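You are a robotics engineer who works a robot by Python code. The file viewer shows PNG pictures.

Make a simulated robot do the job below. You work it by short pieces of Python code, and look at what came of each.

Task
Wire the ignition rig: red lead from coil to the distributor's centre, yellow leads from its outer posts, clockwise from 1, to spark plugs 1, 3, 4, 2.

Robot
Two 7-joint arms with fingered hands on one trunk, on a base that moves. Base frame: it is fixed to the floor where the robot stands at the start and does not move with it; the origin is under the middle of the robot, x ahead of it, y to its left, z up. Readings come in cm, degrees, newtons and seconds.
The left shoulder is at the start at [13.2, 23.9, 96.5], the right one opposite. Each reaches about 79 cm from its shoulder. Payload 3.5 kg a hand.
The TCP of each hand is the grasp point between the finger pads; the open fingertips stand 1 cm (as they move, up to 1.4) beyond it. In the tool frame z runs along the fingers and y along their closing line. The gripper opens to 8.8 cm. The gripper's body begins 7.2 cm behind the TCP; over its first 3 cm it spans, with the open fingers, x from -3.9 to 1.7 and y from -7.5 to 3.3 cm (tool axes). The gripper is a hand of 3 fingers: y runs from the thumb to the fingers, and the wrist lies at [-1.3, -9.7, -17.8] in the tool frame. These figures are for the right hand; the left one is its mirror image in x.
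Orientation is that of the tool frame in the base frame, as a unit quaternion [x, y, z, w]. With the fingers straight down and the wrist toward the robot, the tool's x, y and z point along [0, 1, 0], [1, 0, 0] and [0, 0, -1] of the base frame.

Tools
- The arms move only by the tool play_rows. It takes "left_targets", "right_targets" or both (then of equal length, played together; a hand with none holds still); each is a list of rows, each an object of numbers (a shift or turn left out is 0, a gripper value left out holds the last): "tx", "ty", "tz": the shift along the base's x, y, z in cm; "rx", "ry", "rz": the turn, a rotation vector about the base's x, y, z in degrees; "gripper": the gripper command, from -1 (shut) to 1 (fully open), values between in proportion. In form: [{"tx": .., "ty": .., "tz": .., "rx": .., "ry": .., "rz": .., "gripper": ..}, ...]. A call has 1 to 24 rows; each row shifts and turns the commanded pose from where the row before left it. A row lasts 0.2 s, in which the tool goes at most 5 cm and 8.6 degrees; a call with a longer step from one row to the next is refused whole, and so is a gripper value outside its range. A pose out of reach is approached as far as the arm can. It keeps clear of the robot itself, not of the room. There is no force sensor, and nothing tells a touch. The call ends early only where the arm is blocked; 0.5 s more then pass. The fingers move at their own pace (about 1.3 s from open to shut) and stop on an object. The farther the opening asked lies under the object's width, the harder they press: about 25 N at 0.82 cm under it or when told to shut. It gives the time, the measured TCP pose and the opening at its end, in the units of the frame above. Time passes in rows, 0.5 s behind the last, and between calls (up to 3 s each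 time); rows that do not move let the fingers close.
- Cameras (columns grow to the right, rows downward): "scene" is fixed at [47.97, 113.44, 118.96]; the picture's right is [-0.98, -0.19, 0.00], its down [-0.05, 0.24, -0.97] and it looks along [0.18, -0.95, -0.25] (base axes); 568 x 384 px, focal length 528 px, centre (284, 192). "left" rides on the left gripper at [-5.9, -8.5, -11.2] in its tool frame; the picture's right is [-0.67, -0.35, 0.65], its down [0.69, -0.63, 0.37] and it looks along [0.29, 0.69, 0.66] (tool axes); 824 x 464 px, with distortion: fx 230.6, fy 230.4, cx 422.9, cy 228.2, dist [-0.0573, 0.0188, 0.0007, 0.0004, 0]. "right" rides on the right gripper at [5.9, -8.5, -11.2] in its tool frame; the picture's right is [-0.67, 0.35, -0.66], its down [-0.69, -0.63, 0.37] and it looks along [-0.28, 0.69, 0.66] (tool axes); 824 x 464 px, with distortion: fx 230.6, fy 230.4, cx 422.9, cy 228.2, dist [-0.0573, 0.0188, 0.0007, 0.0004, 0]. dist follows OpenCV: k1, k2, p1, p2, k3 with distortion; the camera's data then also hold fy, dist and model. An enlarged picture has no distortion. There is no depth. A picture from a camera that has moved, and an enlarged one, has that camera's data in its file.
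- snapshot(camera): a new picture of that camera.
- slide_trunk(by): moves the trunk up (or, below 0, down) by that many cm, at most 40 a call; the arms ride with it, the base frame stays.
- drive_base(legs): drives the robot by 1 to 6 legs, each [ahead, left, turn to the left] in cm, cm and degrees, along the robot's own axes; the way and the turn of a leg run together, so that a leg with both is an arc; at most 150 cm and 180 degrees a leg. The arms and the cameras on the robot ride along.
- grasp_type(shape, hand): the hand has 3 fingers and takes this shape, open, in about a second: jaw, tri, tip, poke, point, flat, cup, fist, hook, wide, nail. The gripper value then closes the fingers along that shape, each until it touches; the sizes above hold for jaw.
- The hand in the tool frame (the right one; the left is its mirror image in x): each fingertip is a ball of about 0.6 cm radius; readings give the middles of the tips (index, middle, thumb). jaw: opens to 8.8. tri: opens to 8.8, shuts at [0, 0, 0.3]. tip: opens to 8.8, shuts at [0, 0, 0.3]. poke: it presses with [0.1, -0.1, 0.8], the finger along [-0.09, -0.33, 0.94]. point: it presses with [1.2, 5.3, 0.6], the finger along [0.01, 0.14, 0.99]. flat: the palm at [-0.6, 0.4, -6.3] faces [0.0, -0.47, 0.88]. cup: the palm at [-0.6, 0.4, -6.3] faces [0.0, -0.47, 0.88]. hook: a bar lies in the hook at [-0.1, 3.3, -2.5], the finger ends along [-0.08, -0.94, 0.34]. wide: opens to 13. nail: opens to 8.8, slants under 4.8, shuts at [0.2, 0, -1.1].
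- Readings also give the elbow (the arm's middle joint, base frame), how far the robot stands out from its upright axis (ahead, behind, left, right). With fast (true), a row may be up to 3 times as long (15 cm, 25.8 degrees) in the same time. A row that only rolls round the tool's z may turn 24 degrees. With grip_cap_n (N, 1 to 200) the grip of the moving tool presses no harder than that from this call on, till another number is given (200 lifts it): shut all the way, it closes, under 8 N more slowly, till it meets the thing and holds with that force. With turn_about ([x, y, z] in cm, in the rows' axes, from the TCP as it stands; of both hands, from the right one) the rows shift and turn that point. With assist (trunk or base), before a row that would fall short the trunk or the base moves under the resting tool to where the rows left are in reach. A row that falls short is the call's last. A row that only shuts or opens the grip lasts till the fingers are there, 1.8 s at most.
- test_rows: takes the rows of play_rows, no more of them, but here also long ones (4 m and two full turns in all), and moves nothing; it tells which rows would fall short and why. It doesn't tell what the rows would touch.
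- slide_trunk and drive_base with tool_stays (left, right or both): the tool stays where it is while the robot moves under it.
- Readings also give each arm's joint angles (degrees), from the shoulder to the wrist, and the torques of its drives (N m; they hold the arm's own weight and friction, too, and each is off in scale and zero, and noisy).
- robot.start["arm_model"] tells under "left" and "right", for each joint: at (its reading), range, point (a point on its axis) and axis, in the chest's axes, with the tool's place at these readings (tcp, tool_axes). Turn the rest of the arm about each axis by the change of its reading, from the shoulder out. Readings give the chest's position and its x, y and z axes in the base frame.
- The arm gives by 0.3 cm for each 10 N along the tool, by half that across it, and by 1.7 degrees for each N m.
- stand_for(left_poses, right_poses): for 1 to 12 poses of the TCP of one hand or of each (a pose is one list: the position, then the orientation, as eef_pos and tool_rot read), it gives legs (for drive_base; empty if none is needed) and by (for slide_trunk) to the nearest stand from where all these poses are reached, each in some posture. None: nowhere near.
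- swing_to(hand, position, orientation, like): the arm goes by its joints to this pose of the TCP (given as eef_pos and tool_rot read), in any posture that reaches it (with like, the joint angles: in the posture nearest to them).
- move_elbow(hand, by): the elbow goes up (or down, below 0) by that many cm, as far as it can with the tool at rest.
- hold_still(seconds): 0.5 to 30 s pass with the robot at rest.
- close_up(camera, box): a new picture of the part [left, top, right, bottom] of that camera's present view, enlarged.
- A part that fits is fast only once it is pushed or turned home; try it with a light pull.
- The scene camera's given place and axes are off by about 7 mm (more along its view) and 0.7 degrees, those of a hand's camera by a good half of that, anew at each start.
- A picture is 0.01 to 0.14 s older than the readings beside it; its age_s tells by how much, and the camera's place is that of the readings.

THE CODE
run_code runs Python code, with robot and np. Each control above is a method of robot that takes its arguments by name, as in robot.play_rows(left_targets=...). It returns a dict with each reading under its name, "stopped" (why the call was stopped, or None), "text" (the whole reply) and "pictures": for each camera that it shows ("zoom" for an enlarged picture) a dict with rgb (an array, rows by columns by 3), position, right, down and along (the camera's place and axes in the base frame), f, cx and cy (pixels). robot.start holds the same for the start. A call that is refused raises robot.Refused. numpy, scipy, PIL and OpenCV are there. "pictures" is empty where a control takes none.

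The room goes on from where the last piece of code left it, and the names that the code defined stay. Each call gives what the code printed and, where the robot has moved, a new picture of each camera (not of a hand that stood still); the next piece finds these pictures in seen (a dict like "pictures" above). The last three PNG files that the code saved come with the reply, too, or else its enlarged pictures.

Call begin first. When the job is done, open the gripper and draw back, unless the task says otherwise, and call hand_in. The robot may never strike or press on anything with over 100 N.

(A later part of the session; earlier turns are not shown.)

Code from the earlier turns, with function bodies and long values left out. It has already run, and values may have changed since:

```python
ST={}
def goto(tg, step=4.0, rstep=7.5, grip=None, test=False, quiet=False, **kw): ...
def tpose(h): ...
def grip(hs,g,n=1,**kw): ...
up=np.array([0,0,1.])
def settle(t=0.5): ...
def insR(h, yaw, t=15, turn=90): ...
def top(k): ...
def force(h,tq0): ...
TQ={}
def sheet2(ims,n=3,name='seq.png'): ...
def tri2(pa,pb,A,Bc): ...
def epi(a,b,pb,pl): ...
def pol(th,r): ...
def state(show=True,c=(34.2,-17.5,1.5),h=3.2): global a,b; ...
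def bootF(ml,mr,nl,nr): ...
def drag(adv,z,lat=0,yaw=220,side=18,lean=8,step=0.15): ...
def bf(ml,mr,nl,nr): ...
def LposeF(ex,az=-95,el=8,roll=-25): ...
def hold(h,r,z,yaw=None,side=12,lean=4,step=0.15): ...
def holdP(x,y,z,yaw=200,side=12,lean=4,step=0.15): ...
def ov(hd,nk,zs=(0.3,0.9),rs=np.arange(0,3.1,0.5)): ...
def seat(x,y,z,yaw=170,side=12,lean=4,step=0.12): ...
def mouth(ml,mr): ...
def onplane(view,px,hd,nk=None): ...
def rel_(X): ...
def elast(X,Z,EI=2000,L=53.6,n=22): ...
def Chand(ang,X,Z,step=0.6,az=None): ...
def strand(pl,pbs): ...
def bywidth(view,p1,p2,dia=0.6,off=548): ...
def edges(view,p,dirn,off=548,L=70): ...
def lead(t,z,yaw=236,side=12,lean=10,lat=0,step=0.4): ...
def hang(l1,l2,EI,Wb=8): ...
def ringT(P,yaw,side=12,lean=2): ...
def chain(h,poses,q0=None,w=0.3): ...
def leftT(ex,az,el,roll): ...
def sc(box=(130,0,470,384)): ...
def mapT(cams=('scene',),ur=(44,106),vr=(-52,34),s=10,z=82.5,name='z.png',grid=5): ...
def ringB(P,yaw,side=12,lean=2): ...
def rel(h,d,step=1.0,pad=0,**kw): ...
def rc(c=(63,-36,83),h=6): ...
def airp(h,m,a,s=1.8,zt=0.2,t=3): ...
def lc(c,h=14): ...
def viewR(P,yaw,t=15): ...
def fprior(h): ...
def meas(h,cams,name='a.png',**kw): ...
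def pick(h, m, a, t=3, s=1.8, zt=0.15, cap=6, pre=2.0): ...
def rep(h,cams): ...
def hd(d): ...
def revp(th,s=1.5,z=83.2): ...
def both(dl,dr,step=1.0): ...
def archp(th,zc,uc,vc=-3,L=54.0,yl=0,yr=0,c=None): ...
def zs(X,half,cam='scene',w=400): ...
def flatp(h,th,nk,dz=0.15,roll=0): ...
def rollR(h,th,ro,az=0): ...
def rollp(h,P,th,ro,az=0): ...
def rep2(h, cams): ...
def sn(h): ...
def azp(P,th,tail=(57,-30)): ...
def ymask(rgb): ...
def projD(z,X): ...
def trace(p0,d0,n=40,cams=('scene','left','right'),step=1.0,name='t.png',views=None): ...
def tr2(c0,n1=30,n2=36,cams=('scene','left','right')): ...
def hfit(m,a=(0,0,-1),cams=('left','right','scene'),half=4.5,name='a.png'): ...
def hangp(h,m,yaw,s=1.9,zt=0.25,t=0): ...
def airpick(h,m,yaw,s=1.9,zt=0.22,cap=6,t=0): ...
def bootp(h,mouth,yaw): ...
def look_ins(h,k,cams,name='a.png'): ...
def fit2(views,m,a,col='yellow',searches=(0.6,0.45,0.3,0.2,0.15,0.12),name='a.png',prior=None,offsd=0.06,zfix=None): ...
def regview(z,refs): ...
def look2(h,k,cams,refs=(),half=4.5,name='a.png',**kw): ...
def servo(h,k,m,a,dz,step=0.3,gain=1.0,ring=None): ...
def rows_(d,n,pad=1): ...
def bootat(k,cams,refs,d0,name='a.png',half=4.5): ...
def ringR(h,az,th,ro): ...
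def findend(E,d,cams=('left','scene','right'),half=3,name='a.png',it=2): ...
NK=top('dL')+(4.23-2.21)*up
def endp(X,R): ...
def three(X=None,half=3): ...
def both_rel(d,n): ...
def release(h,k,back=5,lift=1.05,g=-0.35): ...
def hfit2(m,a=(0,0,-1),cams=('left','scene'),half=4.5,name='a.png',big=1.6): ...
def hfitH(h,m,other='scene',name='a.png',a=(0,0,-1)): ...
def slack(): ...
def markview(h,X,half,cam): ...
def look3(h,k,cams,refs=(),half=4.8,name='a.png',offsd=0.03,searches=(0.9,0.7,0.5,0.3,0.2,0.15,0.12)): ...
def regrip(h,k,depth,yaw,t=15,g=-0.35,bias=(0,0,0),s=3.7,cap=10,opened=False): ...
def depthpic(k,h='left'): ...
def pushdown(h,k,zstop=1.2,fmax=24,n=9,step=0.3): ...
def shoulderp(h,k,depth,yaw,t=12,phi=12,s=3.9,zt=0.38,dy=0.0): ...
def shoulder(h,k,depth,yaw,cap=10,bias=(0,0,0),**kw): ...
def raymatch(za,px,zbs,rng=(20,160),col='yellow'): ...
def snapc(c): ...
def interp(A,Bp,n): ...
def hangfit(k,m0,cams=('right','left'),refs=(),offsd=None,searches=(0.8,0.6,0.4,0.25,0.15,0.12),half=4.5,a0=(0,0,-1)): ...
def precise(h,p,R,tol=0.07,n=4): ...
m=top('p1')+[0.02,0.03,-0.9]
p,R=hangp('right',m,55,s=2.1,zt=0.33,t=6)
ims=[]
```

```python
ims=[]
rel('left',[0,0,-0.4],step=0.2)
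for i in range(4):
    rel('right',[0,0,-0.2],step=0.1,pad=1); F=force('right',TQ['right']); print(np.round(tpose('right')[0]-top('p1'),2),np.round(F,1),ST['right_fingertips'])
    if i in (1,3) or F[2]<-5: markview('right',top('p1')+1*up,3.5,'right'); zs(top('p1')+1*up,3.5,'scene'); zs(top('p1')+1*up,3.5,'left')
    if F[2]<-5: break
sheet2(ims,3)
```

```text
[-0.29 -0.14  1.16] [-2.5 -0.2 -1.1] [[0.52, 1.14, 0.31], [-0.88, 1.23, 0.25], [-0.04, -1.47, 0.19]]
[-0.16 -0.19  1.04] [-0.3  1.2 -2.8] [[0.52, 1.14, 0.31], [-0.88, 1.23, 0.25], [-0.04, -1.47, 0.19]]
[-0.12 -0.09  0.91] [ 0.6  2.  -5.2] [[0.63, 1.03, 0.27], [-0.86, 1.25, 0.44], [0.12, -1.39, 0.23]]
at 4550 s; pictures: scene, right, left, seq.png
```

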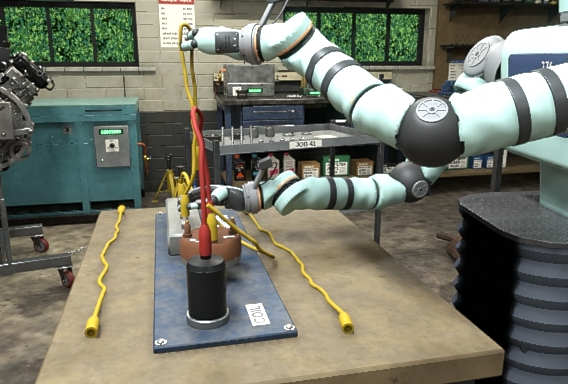

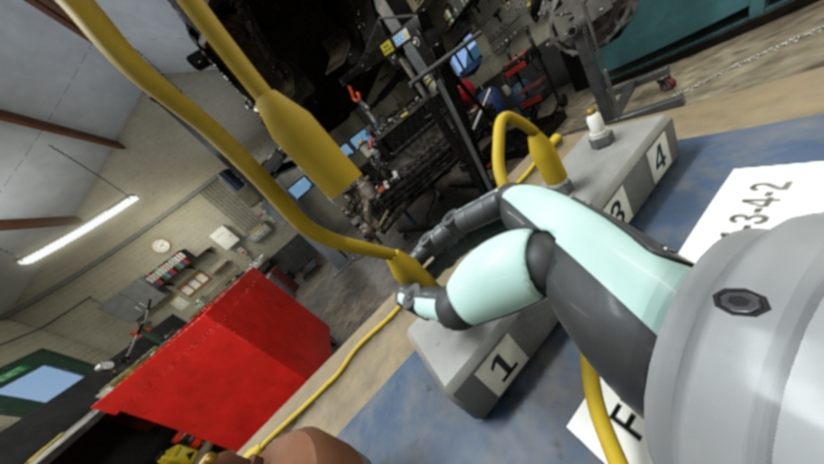

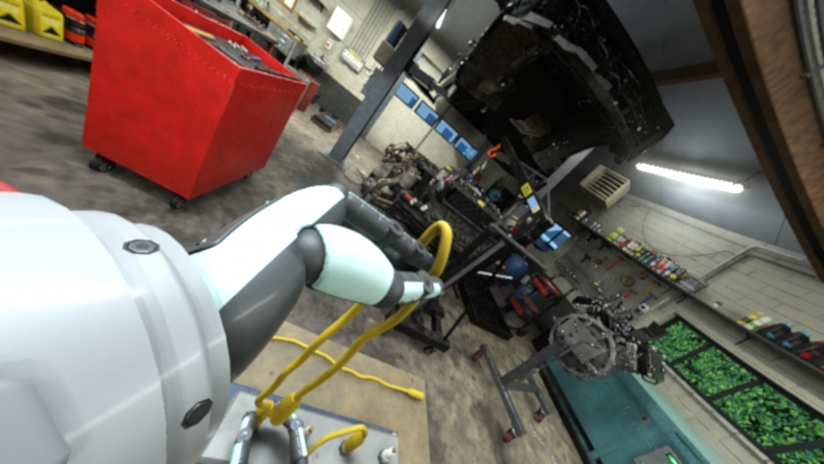

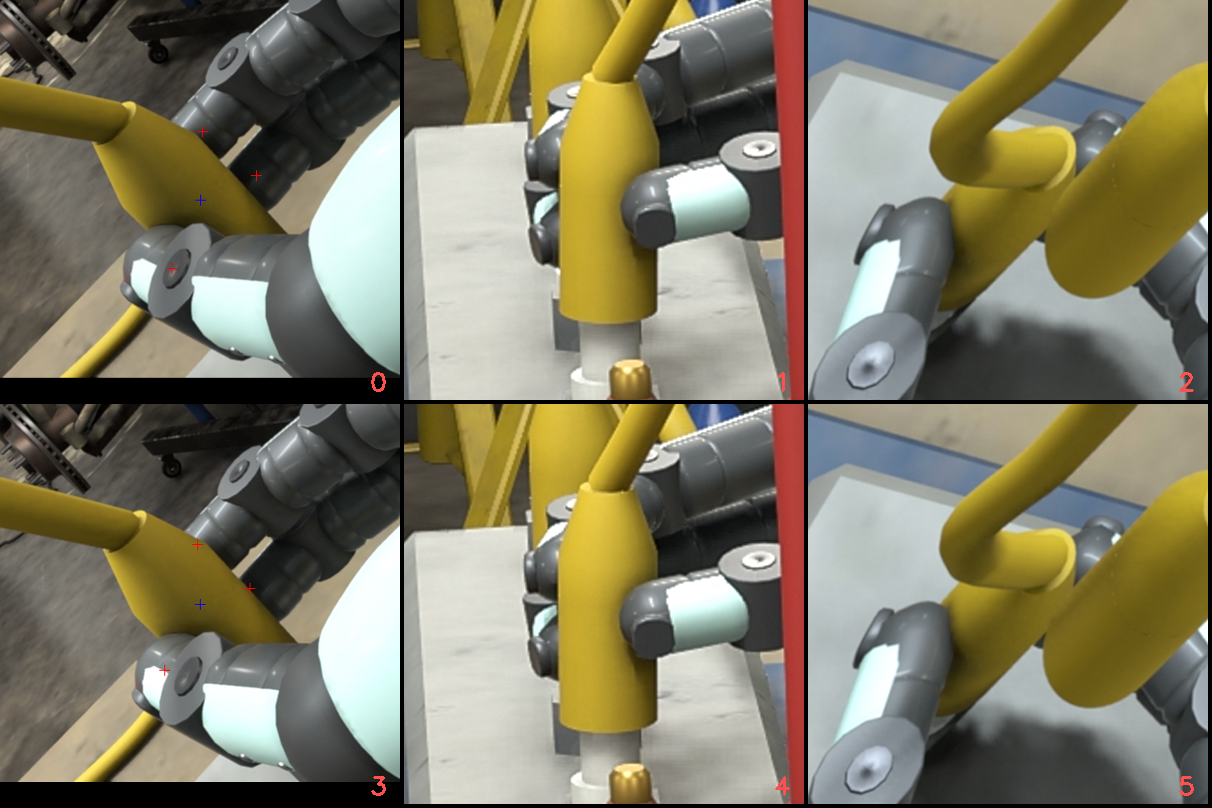

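```python
ims=[]
rel('left',[0,0,-0.3],step=0.2)
for i in range(4):
    rel('right',[-0.03,-0.04,-0.2],step=0.1,pad=1); F=force('right',TQ['right']); print(np.round(tpose('right')[0]-top('p1'),2),np.round(F,1),ST['right_fingertips'])
    if i in (1,3) or F[2]<-9: markview('right',top('p1')+1*up,3.5,'right'); zs(top('p1')+1*up,3.5,'scene'); zs(top('p1')+1*up,3.5,'left')
    if F[2]<-9: break
sheet2(ims,3)
```

```text
[-0.16 -0.2   0.49] [-2.9  1.2 -3.8] [[0.63, 1.03, 0.27], [-0.92, 1.29, 0.27], [0.18, -1.43, 0.22]]
[-0.15 -0.18  0.4 ] [ 0.8  1.7 -5.8] [[0.63, 1.03, 0.27], [-0.94, 1.26, 0.37], [0.18, -1.43, 0.22]]
[-0.24 -0.25  0.16] [-1.9  0.3 -6.6] [[0.63, 1.03, 0.27], [-0.89, 1.22, 0.28], [0.18, -1.43, 0.22]]
[-0.31 -0.38 -0.05] [-2.1  0.1 -5.5] [[0.63, 1.03, 0.27], [-0.91, 1.19, 0.25], [0.31, -1.43, 0.18]]
at 4554 s; pictures: scene, right, seq.png
```

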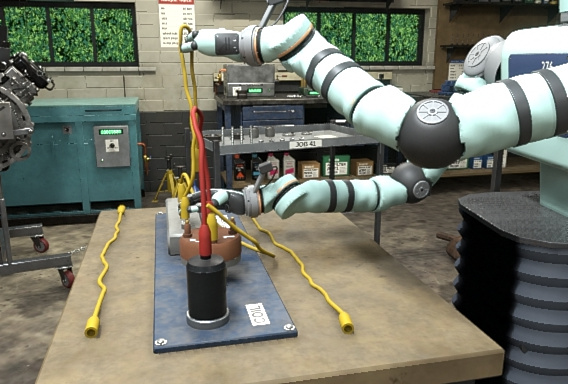

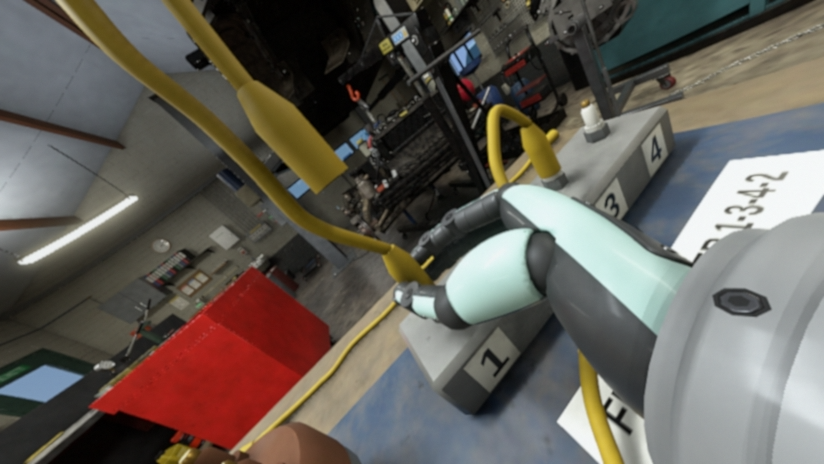

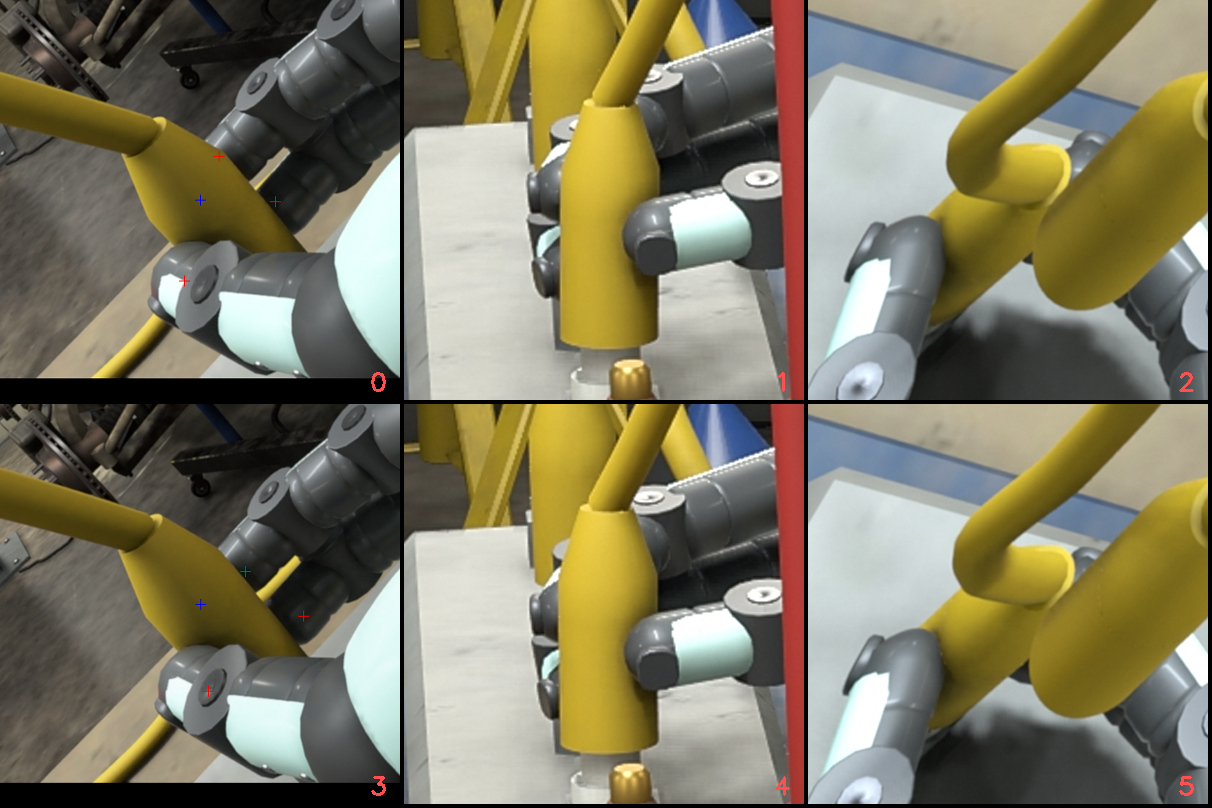

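```python
rel('right',[0,0,0.4],step=0.2,pad=1); grip('right',-0.6,2); grip('right',-0.4,2)
p,R=shoulderp('right','p1',1.5,55,zt=0.3)
precise('right',p,R,tol=0.08)
grip('right',-0.55,1,grip_cap_n=10); grip('right',-1,3); print(np.round(tpose('right')[0]-top('p1'),2),ST['right_fingertips']); TQ['right']=np.array(ST['right_joint torques'])
ims=[]; markview('right',top('p1')+1*up,3.5,'right'); zs(top('p1')+1*up,3.5,'scene'); zs(top('p1')+1*up,3.5,'left')
sheet2(ims,3)
```

```text
err [-0.01 -0.03  0.07]
[-0.34 -0.19  2.3 ] [[0.57, 0.78, 0.32], [-0.84, 1.33, 0.32], [0.03, -0.89, 0.27]]
at 4563 s; pictures: scene, right, seq.png
```

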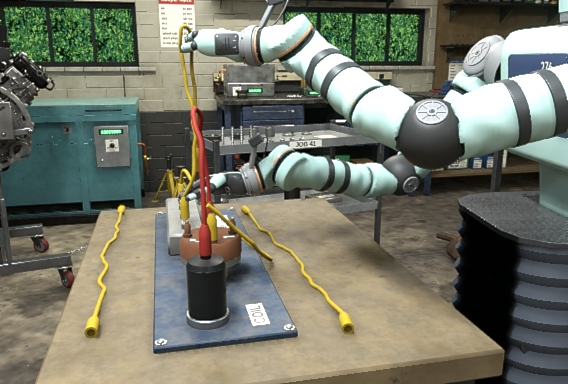

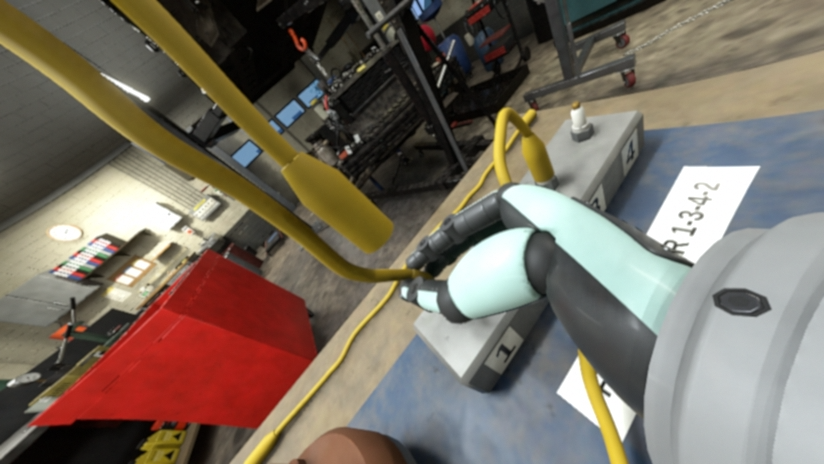

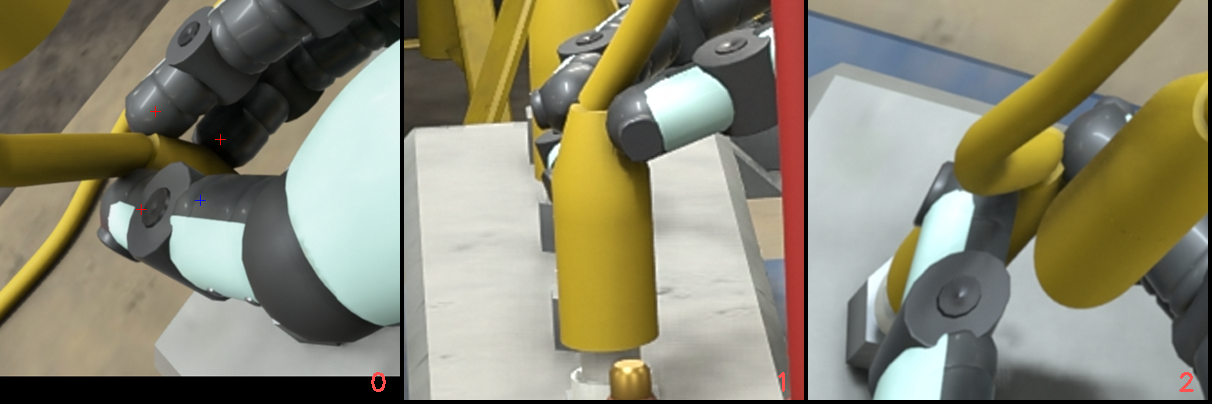

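```python
rel('left',[0,0,-0.7],step=0.2); rel('right',[-0.08,0.03,0],step=0.1,pad=1)
pushdown('right','p1',zstop=1.15,fmax=20,n=7)
ims=[]; markview('right',top('p1')+1*up,3.5,'right'); zs(top('p1')+1*up,3.5,'scene'); zs(top('p1')+1*up,3.5,'left')
sheet2(ims,3)
```

```text
[-0.59 -0.19  2.26] [-0.2  2.5 -7.5] [[0.57, 0.78, 0.32], [-0.84, 1.33, 0.32], [0.12, -0.9, 0.32]]
[-0.52 -0.08  1.94] [  2.2   3.5 -11.2] [[0.57, 0.78, 0.32], [-0.84, 1.33, 0.32], [0.12, -0.9, 0.32]]
[-0.63 -0.16  1.76] [ -0.5   3.  -14. ] [[0.57, 0.78, 0.32], [-0.84, 1.33, 0.32], [0.18, -0.96, 0.27]]
[-0.49 -0.22  1.52] [ -4.6   3.9 -11.4] [[0.57, 0.78, 0.32], [-0.84, 1.33, 0.32], [0.18, -0.96, 0.27]]
[-0.58 -0.24  1.28] [ -0.6   5.1 -14.6] [[0.57, 0.78, 0.32], [-0.84, 1.33, 0.32], [0.18, -0.96, 0.27]]
[-0.68 -0.25  1.27] [ -2.9   6.  -19.9] [[0.65, 0.9, 0.36], [-0.86, 1.52, 0.29], [0.32, -0.94, 0.32]]
[-0.64 -0.25  0.99] [ -1.6   6.4 -22.1] [[0.7, 1.08, 0.51], [-0.93, 1.37, 0.3], [0.51, -0.91, 0.3]]
at 4570 s; pictures: scene, right, left, seq.png
```

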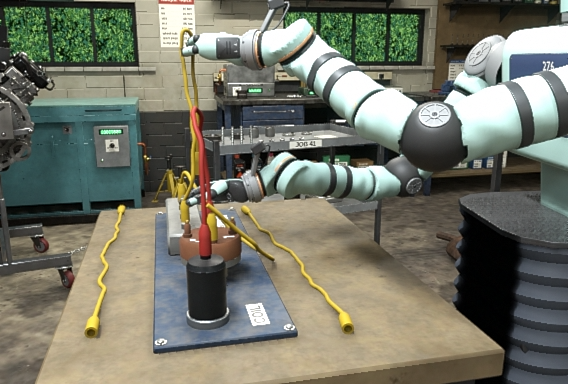

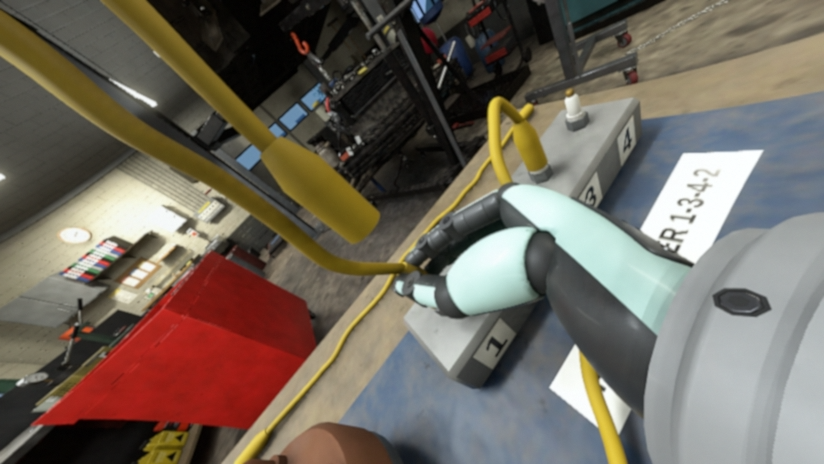

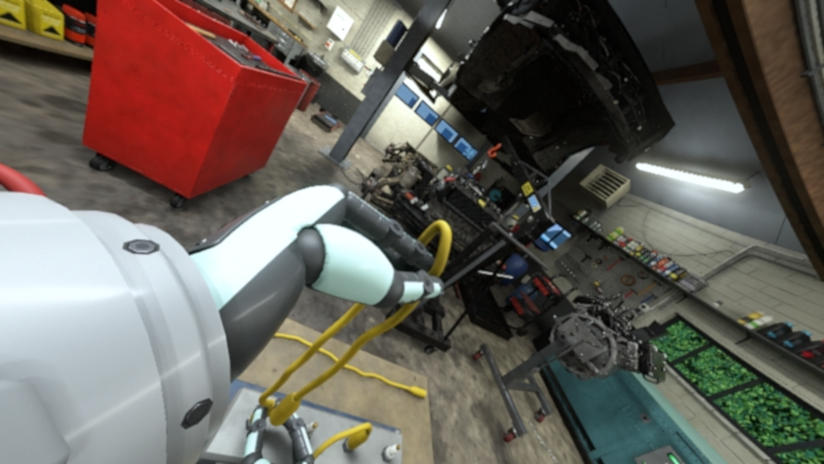

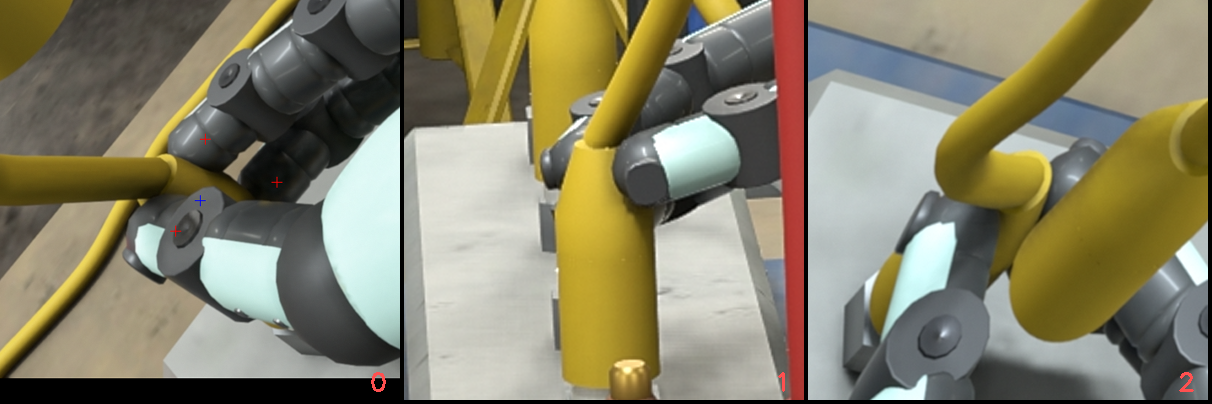

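```python
for i in range(3):
    rel('right',[0.05,0,0.45],step=0.25,pad=1); print(np.round(tpose('right')[0]-top('p1'),2),np.round(force('right',TQ['right']),1))
grip('right',-0.55,1); grip('right',-0.35,2)
p,R=tpose('right'); goto({'right':(p-5*R[:,2]*[1,1,0],R)},step=1,quiet=True); rel('right',[-2,-1,3],step=1,pad=2)
m,a=hangfit('p1',top('p1')-2.2*up,refs=('p2',),offsd=[0.03,0.1])
ims=[]; depthpic('p1','right'); zs(top('p1')+6*up,8,'right'); zs(top('p1')+6*up,8,'left'); sheet2(ims,3)
```

```text
[-0.55 -0.3   1.24] [ -0.3   4.  -12.4]
[-0.47 -0.21  1.17] [-0.2  2.2 -5.5]
[-0.46 -0.27  1.41] [ 5.2  1.8 -1.3]
    right []
    left [('p2', [-0.02, 0.0, -0.01])]
   fit n [43, 67] med 0.009 off [[-0.01, -0.0], [0.02, 0.22]]
mouth-top [ 0.24  0.11 -2.34] axis [-0.01 -0.01 -1.  ]
at 4578 s; pictures: scene, right, a.png, seq.png
```

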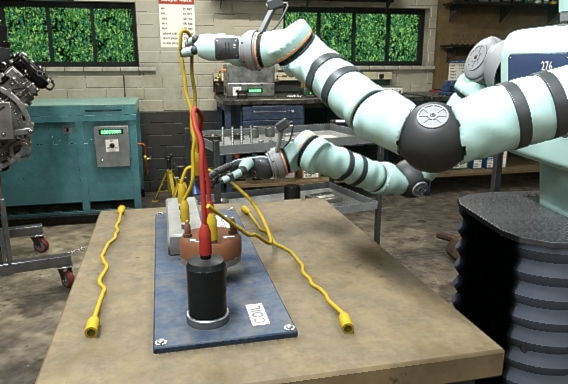

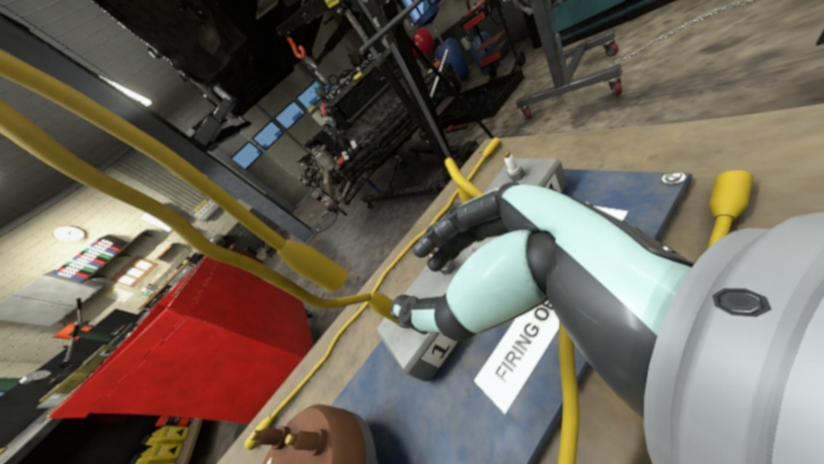

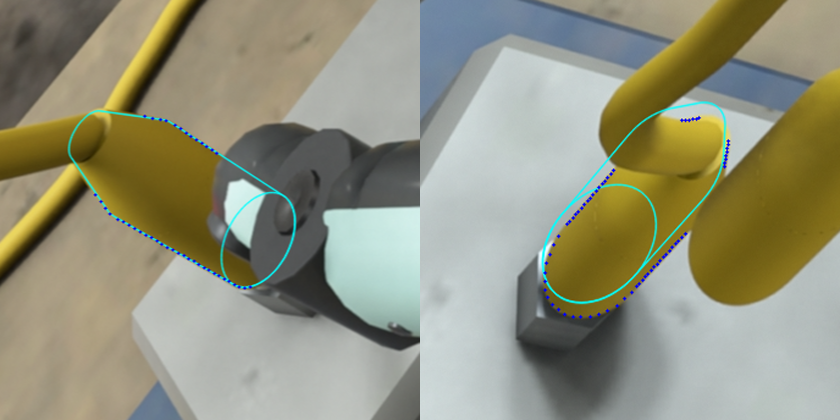

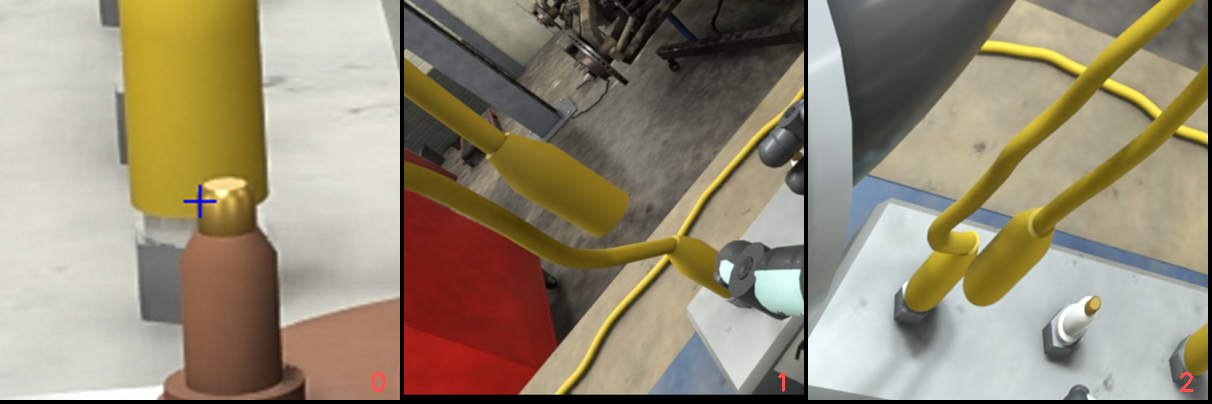

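```python
rel('right',[-3,0,3],step=1,pad=2)
ims=[]; zs([85.5,-26.8,93],4,'right'); zs([85.5,-26.8,93],4,'left'); zs([85.5,-26.8,93],5,'scene'); zs(NK,4,'right'); zs(NK,4,'scene'); sheet2(ims,3)
```

```text
at 4579 s; pictures: scene, right, seq.png
```

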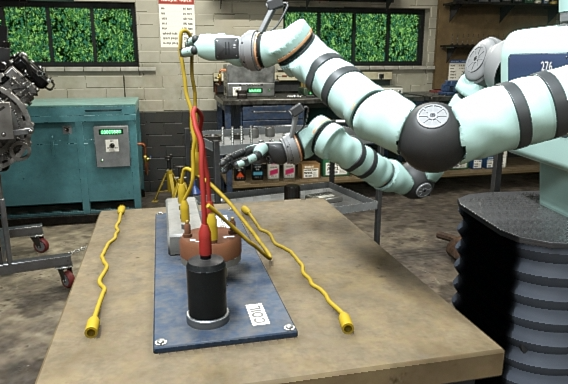

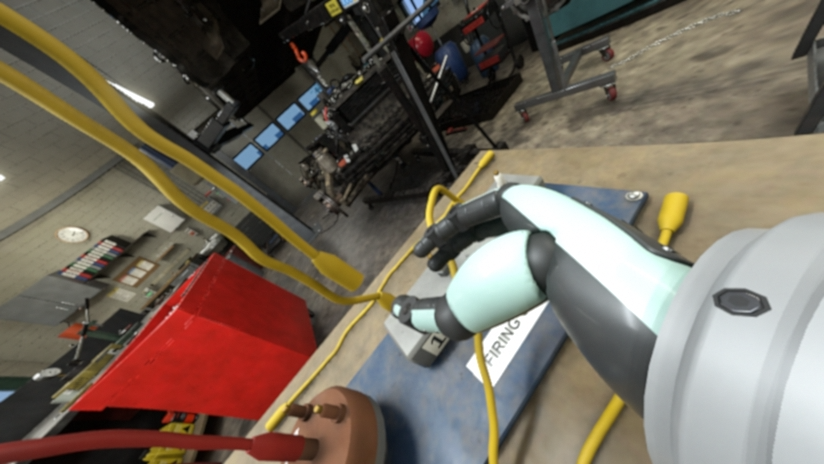

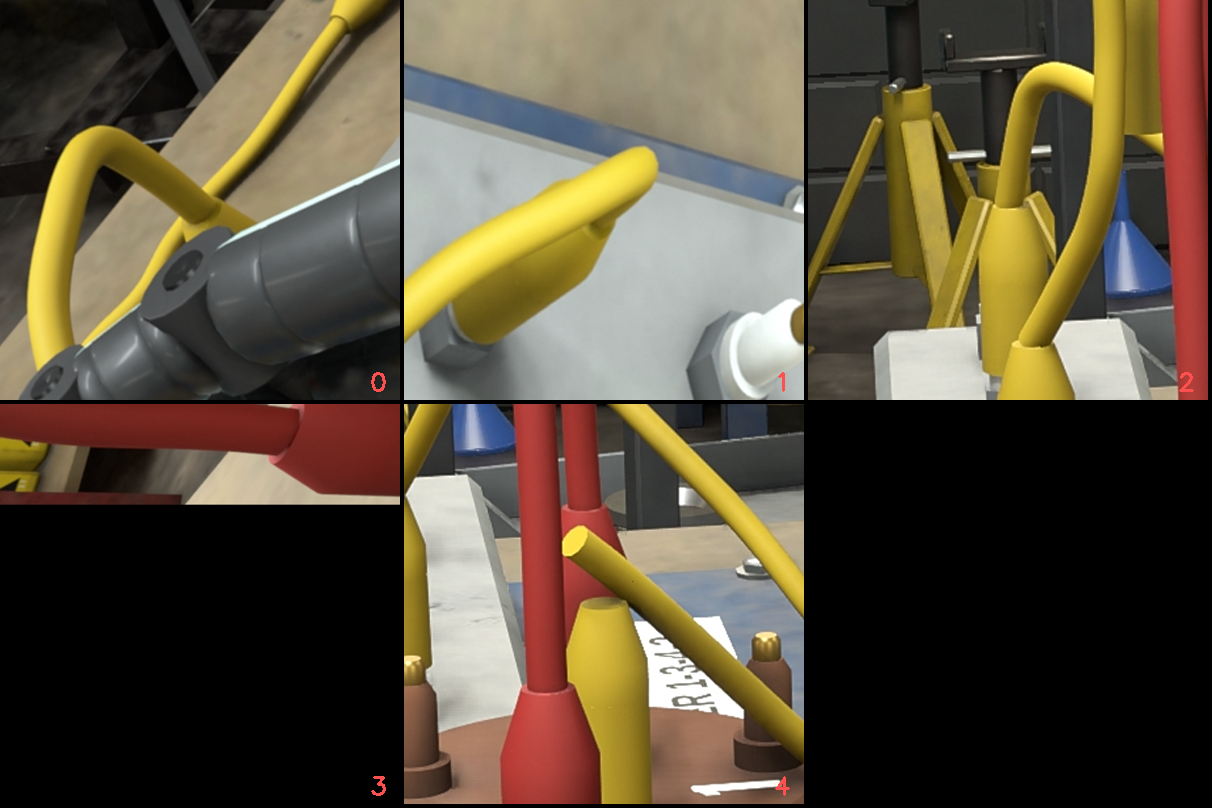

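```python
goto({'right':(np.array([68.,-13,99]),insR('right',45,12))},step=1.5,quiet=True)
NP1=top('p1')+[0,0,-2.2+4.23]
def slackB():
    p,R=tpose('left'); ap=p+1.2*R[:,2]-3.2*R[:,0]; print('holder',np.round(p,1),'apex-neck %.1f (31 free)'%np.linalg.norm(ap-NP1),ST['left_fingertips'])
slackB()
ims=[]
for P,t in [([80.5,-12.5,119.5],12),([79.5,-9,118.5],22)]:
    goto({'left':(np.array(P),insR('left',25,t))},step=0.5,rstep=2,quiet=True); robot.hold_still(seconds=1); slackB()
    zs([81,-8,104],14,'scene'); zs([80,-9,101],10,'right'); zs([81,-9,98],8,'left')
sheet2(ims,3)
```

```text
holder [ 82.8 -13.5 120.4] apex-neck 30.8 (31 free) [[-0.55, 0.49, 0.44], [0.77, 0.42, 0.41], [-0.02, -1.13, 0.41]]
holder [ 80.7 -12.6 119.4] apex-neck 29.7 (31 free) [[-0.55, 0.49, 0.44], [0.77, 0.42, 0.41], [-0.02, -1.13, 0.41]]
holder [ 79.4  -9.  118.4] apex-neck 28.7 (31 free) [[-0.55, 0.49, 0.44], [0.77, 0.42, 0.41], [-0.02, -1.13, 0.41]]
at 4588 s; pictures: scene, right, left, seq.png
```

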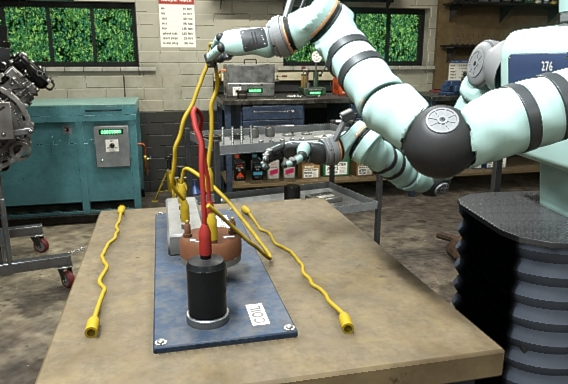

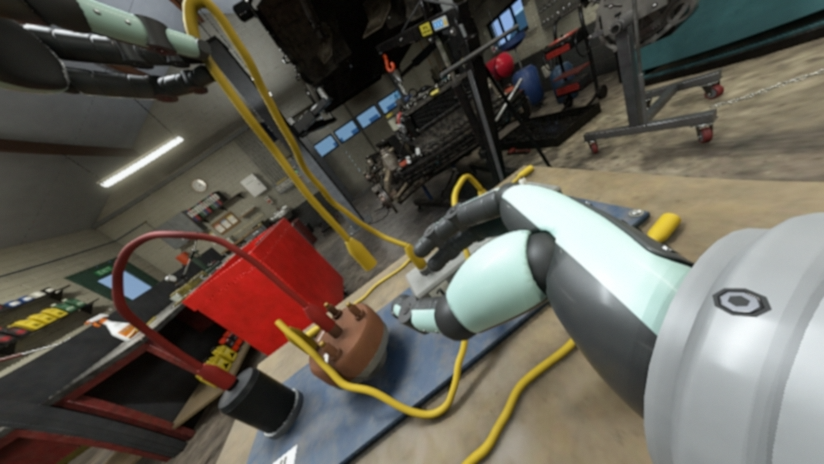

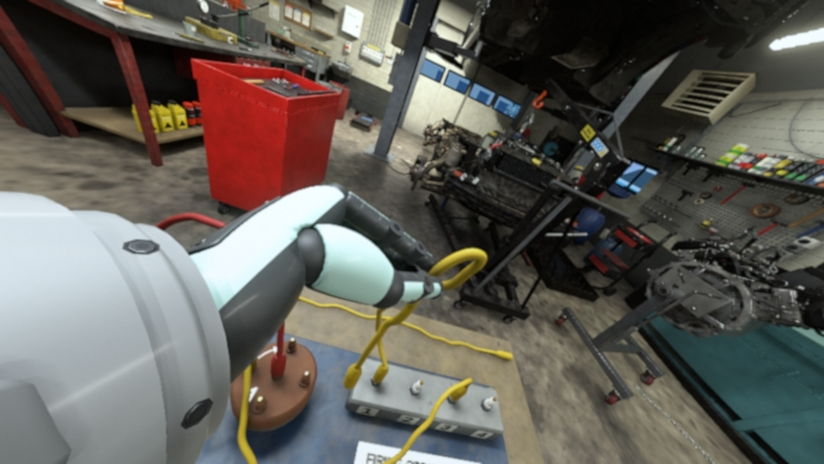

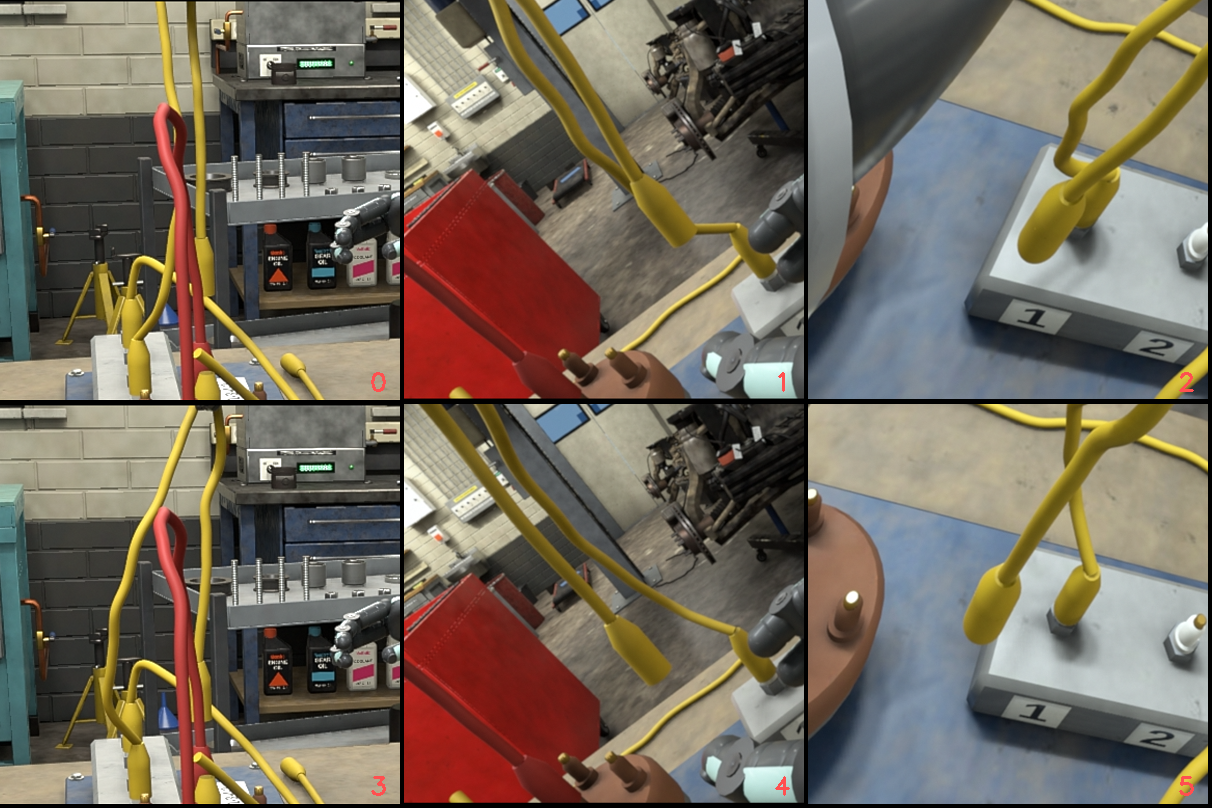

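```python
m,a=hfit2([80.2,-8.5,95.2],cams=('right','left'),half=4.5); pL,RL=tpose('left'); print(pL-m)
tgt=pL+(top('d1')+[0,0,0.8]-m); ap=tgt+1.2*RL[:,2]-3.2*RL[:,0]; print(tgt,np.linalg.norm(ap-NP1))
```

```text
fit n [80, 87] med 0.009 off [[-0.04, -0.01], [0.01, 0.06]]
mouth [81.3  -8.45 95.48] axis [ 0.  0. -1.]
[-1.87 -0.54 22.97]
[ 76.41   0.27 116.79] 29.934186398259218
at 4588 s; pictures: a.png
```

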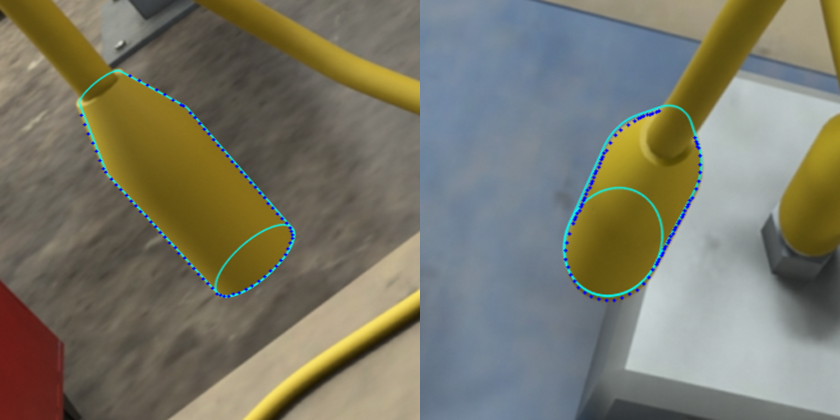

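```python
goto({'left':(np.array([76.4,-4,117.6]),RL)},step=0.5,quiet=True); slackB()
goto({'left':(tgt+[0,-0.8,0.2],RL)},step=0.4,quiet=True); slackB()
p,R=hangp('right',top('d1'),50,t=6)
goto({'right':(p-7*R[:,2]+[0,0,-0.3],R)},step=1.0); robot.hold_still(seconds=2)
m,a=hangfit('d1',top('d1')+[0,-0.8,1.0],cams=('right','scene'),refs=('d1','dR','dF'),searches=(1.2,0.9,0.6,0.4,0.25,0.15,0.12))
ims=[]; three(top('d1')+up,4); sheet2(ims,3)
```

```text
holder [ 76.4  -4.  117.7] apex-neck 29.5 (31 free) [[-0.55, 0.49, 0.44], [0.77, 0.42, 0.41], [-0.02, -1.13, 0.41]]
holder [ 76.3  -0.6 116.9] apex-neck 29.7 (31 free) [[-0.55, 0.49, 0.44], [0.77, 0.42, 0.41], [-0.02, -1.13, 0.41]]
right at [72.87 -4.01 95.52] err [ 0.1  -0.18  0.15] rot err 0.19 q [ 20.   4. -25. 102. -22. -40. 136.] elb [ 27. -19.  88.] w 3.02
    right [('d1', [-0.03, 0.1, -0.01]), ('dR', [-0.02, 0.1, -0.02])]
    scene [('d1', [-0.01, 0.0, -0.0])]
   fit n [79, 58] med 0.008 off [[0.0, 0.0], [-0.01, -0.08]]
mouth-top [-0.36 -2.23  0.95] axis [-0.  0. -1.]
at 4598 s; pictures: scene, right, left, a.png, seq.png
```

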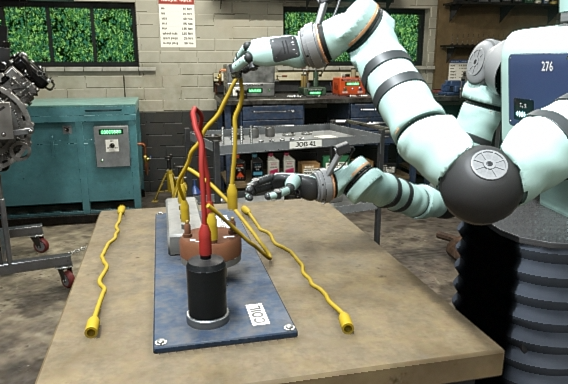

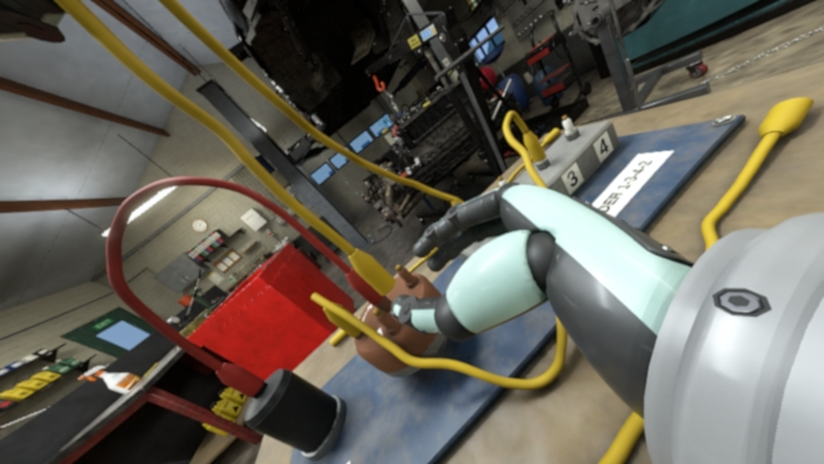

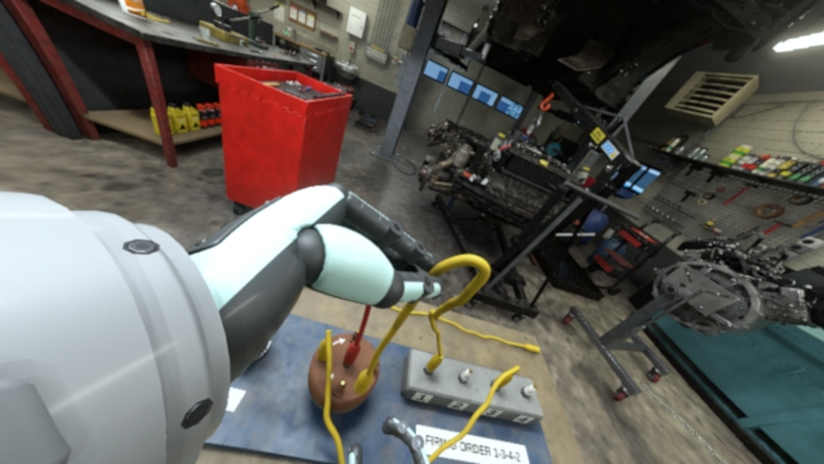

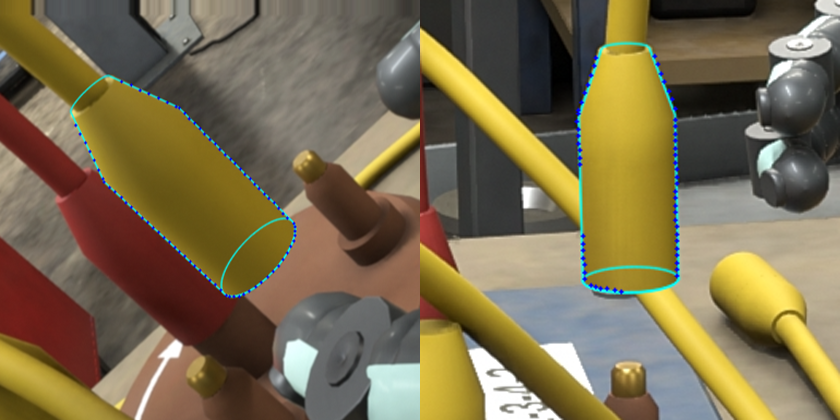

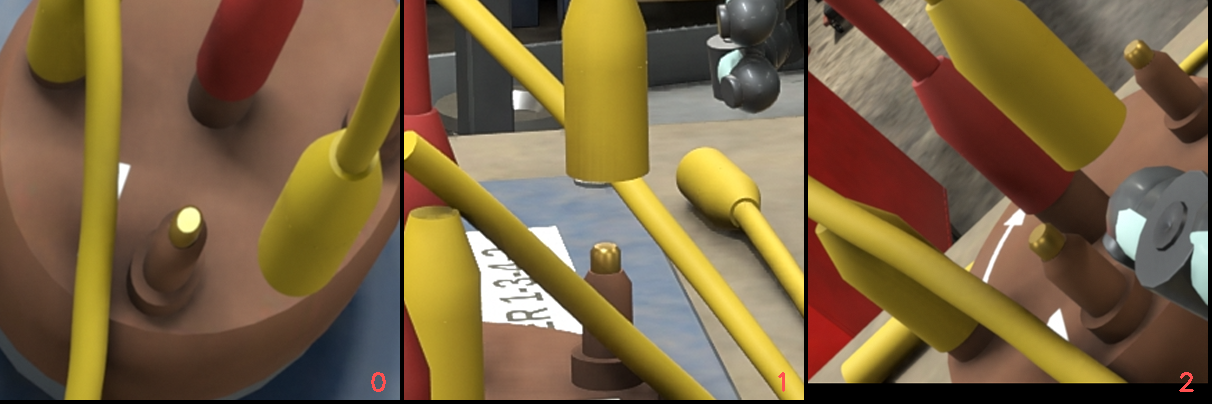

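```python
def centre(h,k,m,dz=0.5,cams=('right','left'),refs=(),tol=0.09,n=3,gain=1.0):
    for i in range(n):
        d=top(k)+[0,0,dz]-m
        if np.abs(d[:2]).max()<tol and i>0: break
        rel(h,gain*d,step=0.2,pad=2); robot.hold_still(seconds=1.5)
        m,a=hangfit(k,top(k)+[0,0,dz],cams=cams,refs=refs)
    return m,a
m,a=centre('left','d1',m,refs=('d1','dR','dF')); slackB()
```

```text
right [('dR', [-0.02, 0.1, -0.03])]
    left [('dR', [0.04, 0.04, 0.01])]
   fit n [78, 84] med 0.008 off [[-0.0, 0.0], [-0.02, -0.02]]
mouth-top [-0.11 -0.2   0.55] axis [-0.02 -0.   -1.  ]
    right [('dR', [-0.02, 0.11, -0.03])]
    left [('dR', [-0.05, 0.04, -0.03])]
   fit n [75, 84] med 0.006 off [[0.0, 0.0], [-0.02, -0.03]]
mouth-top [-0.07 -0.02  0.43] axis [-0.01 -0.   -1.  ]
holder [ 76.9   2.  116.5] apex-neck 30.3 (31 free) [[-0.55, 0.49, 0.44], [0.77, 0.42, 0.41], [-0.02, -1.13, 0.41]]
at 4605 s; pictures: scene, left, a.png
```

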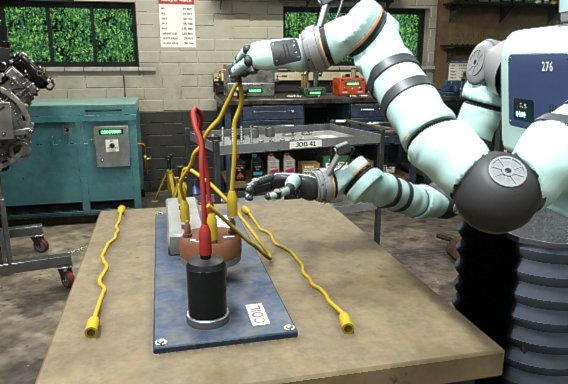

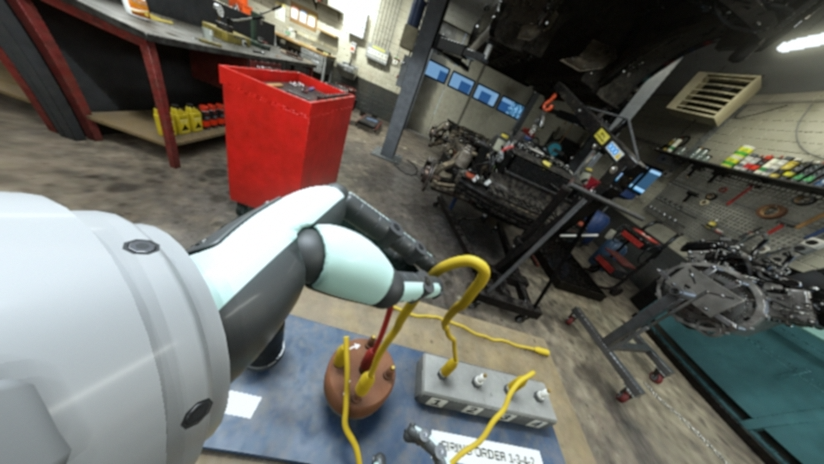

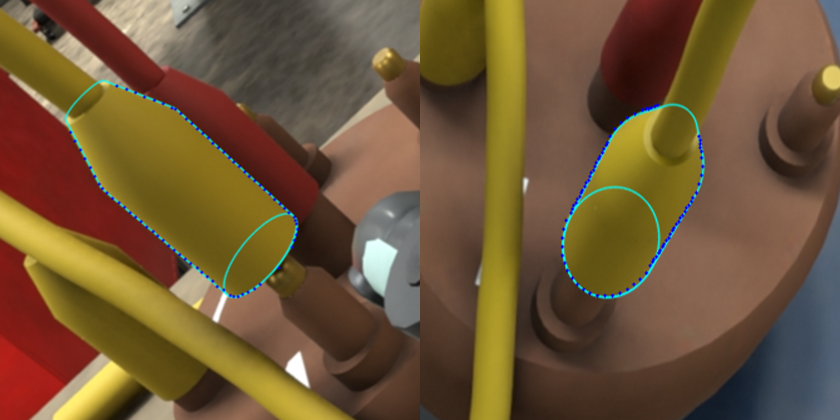

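```python
rel('left',[0.05,0,-1.35],step=0.15,pad=4); robot.hold_still(seconds=1)
m,a=hangfit('d1',top('d1')-0.85*up,cams=('right','left','scene'),refs=('dR','dF'))
```

```text
right [('dR', [-0.02, 0.1, -0.02])]
    left [('dR', [0.04, -0.09, 0.04])]
    scene []
   fit n [78, 85, 48] med 0.008 off [[0.0, 0.0], [-0.03, -0.1], [-0.1, 0.05]]
mouth-top [-0.08 -0.04 -0.82] axis [-0.11 -0.18 -0.98]
at 4609 s; pictures: scene, left, a.png
```

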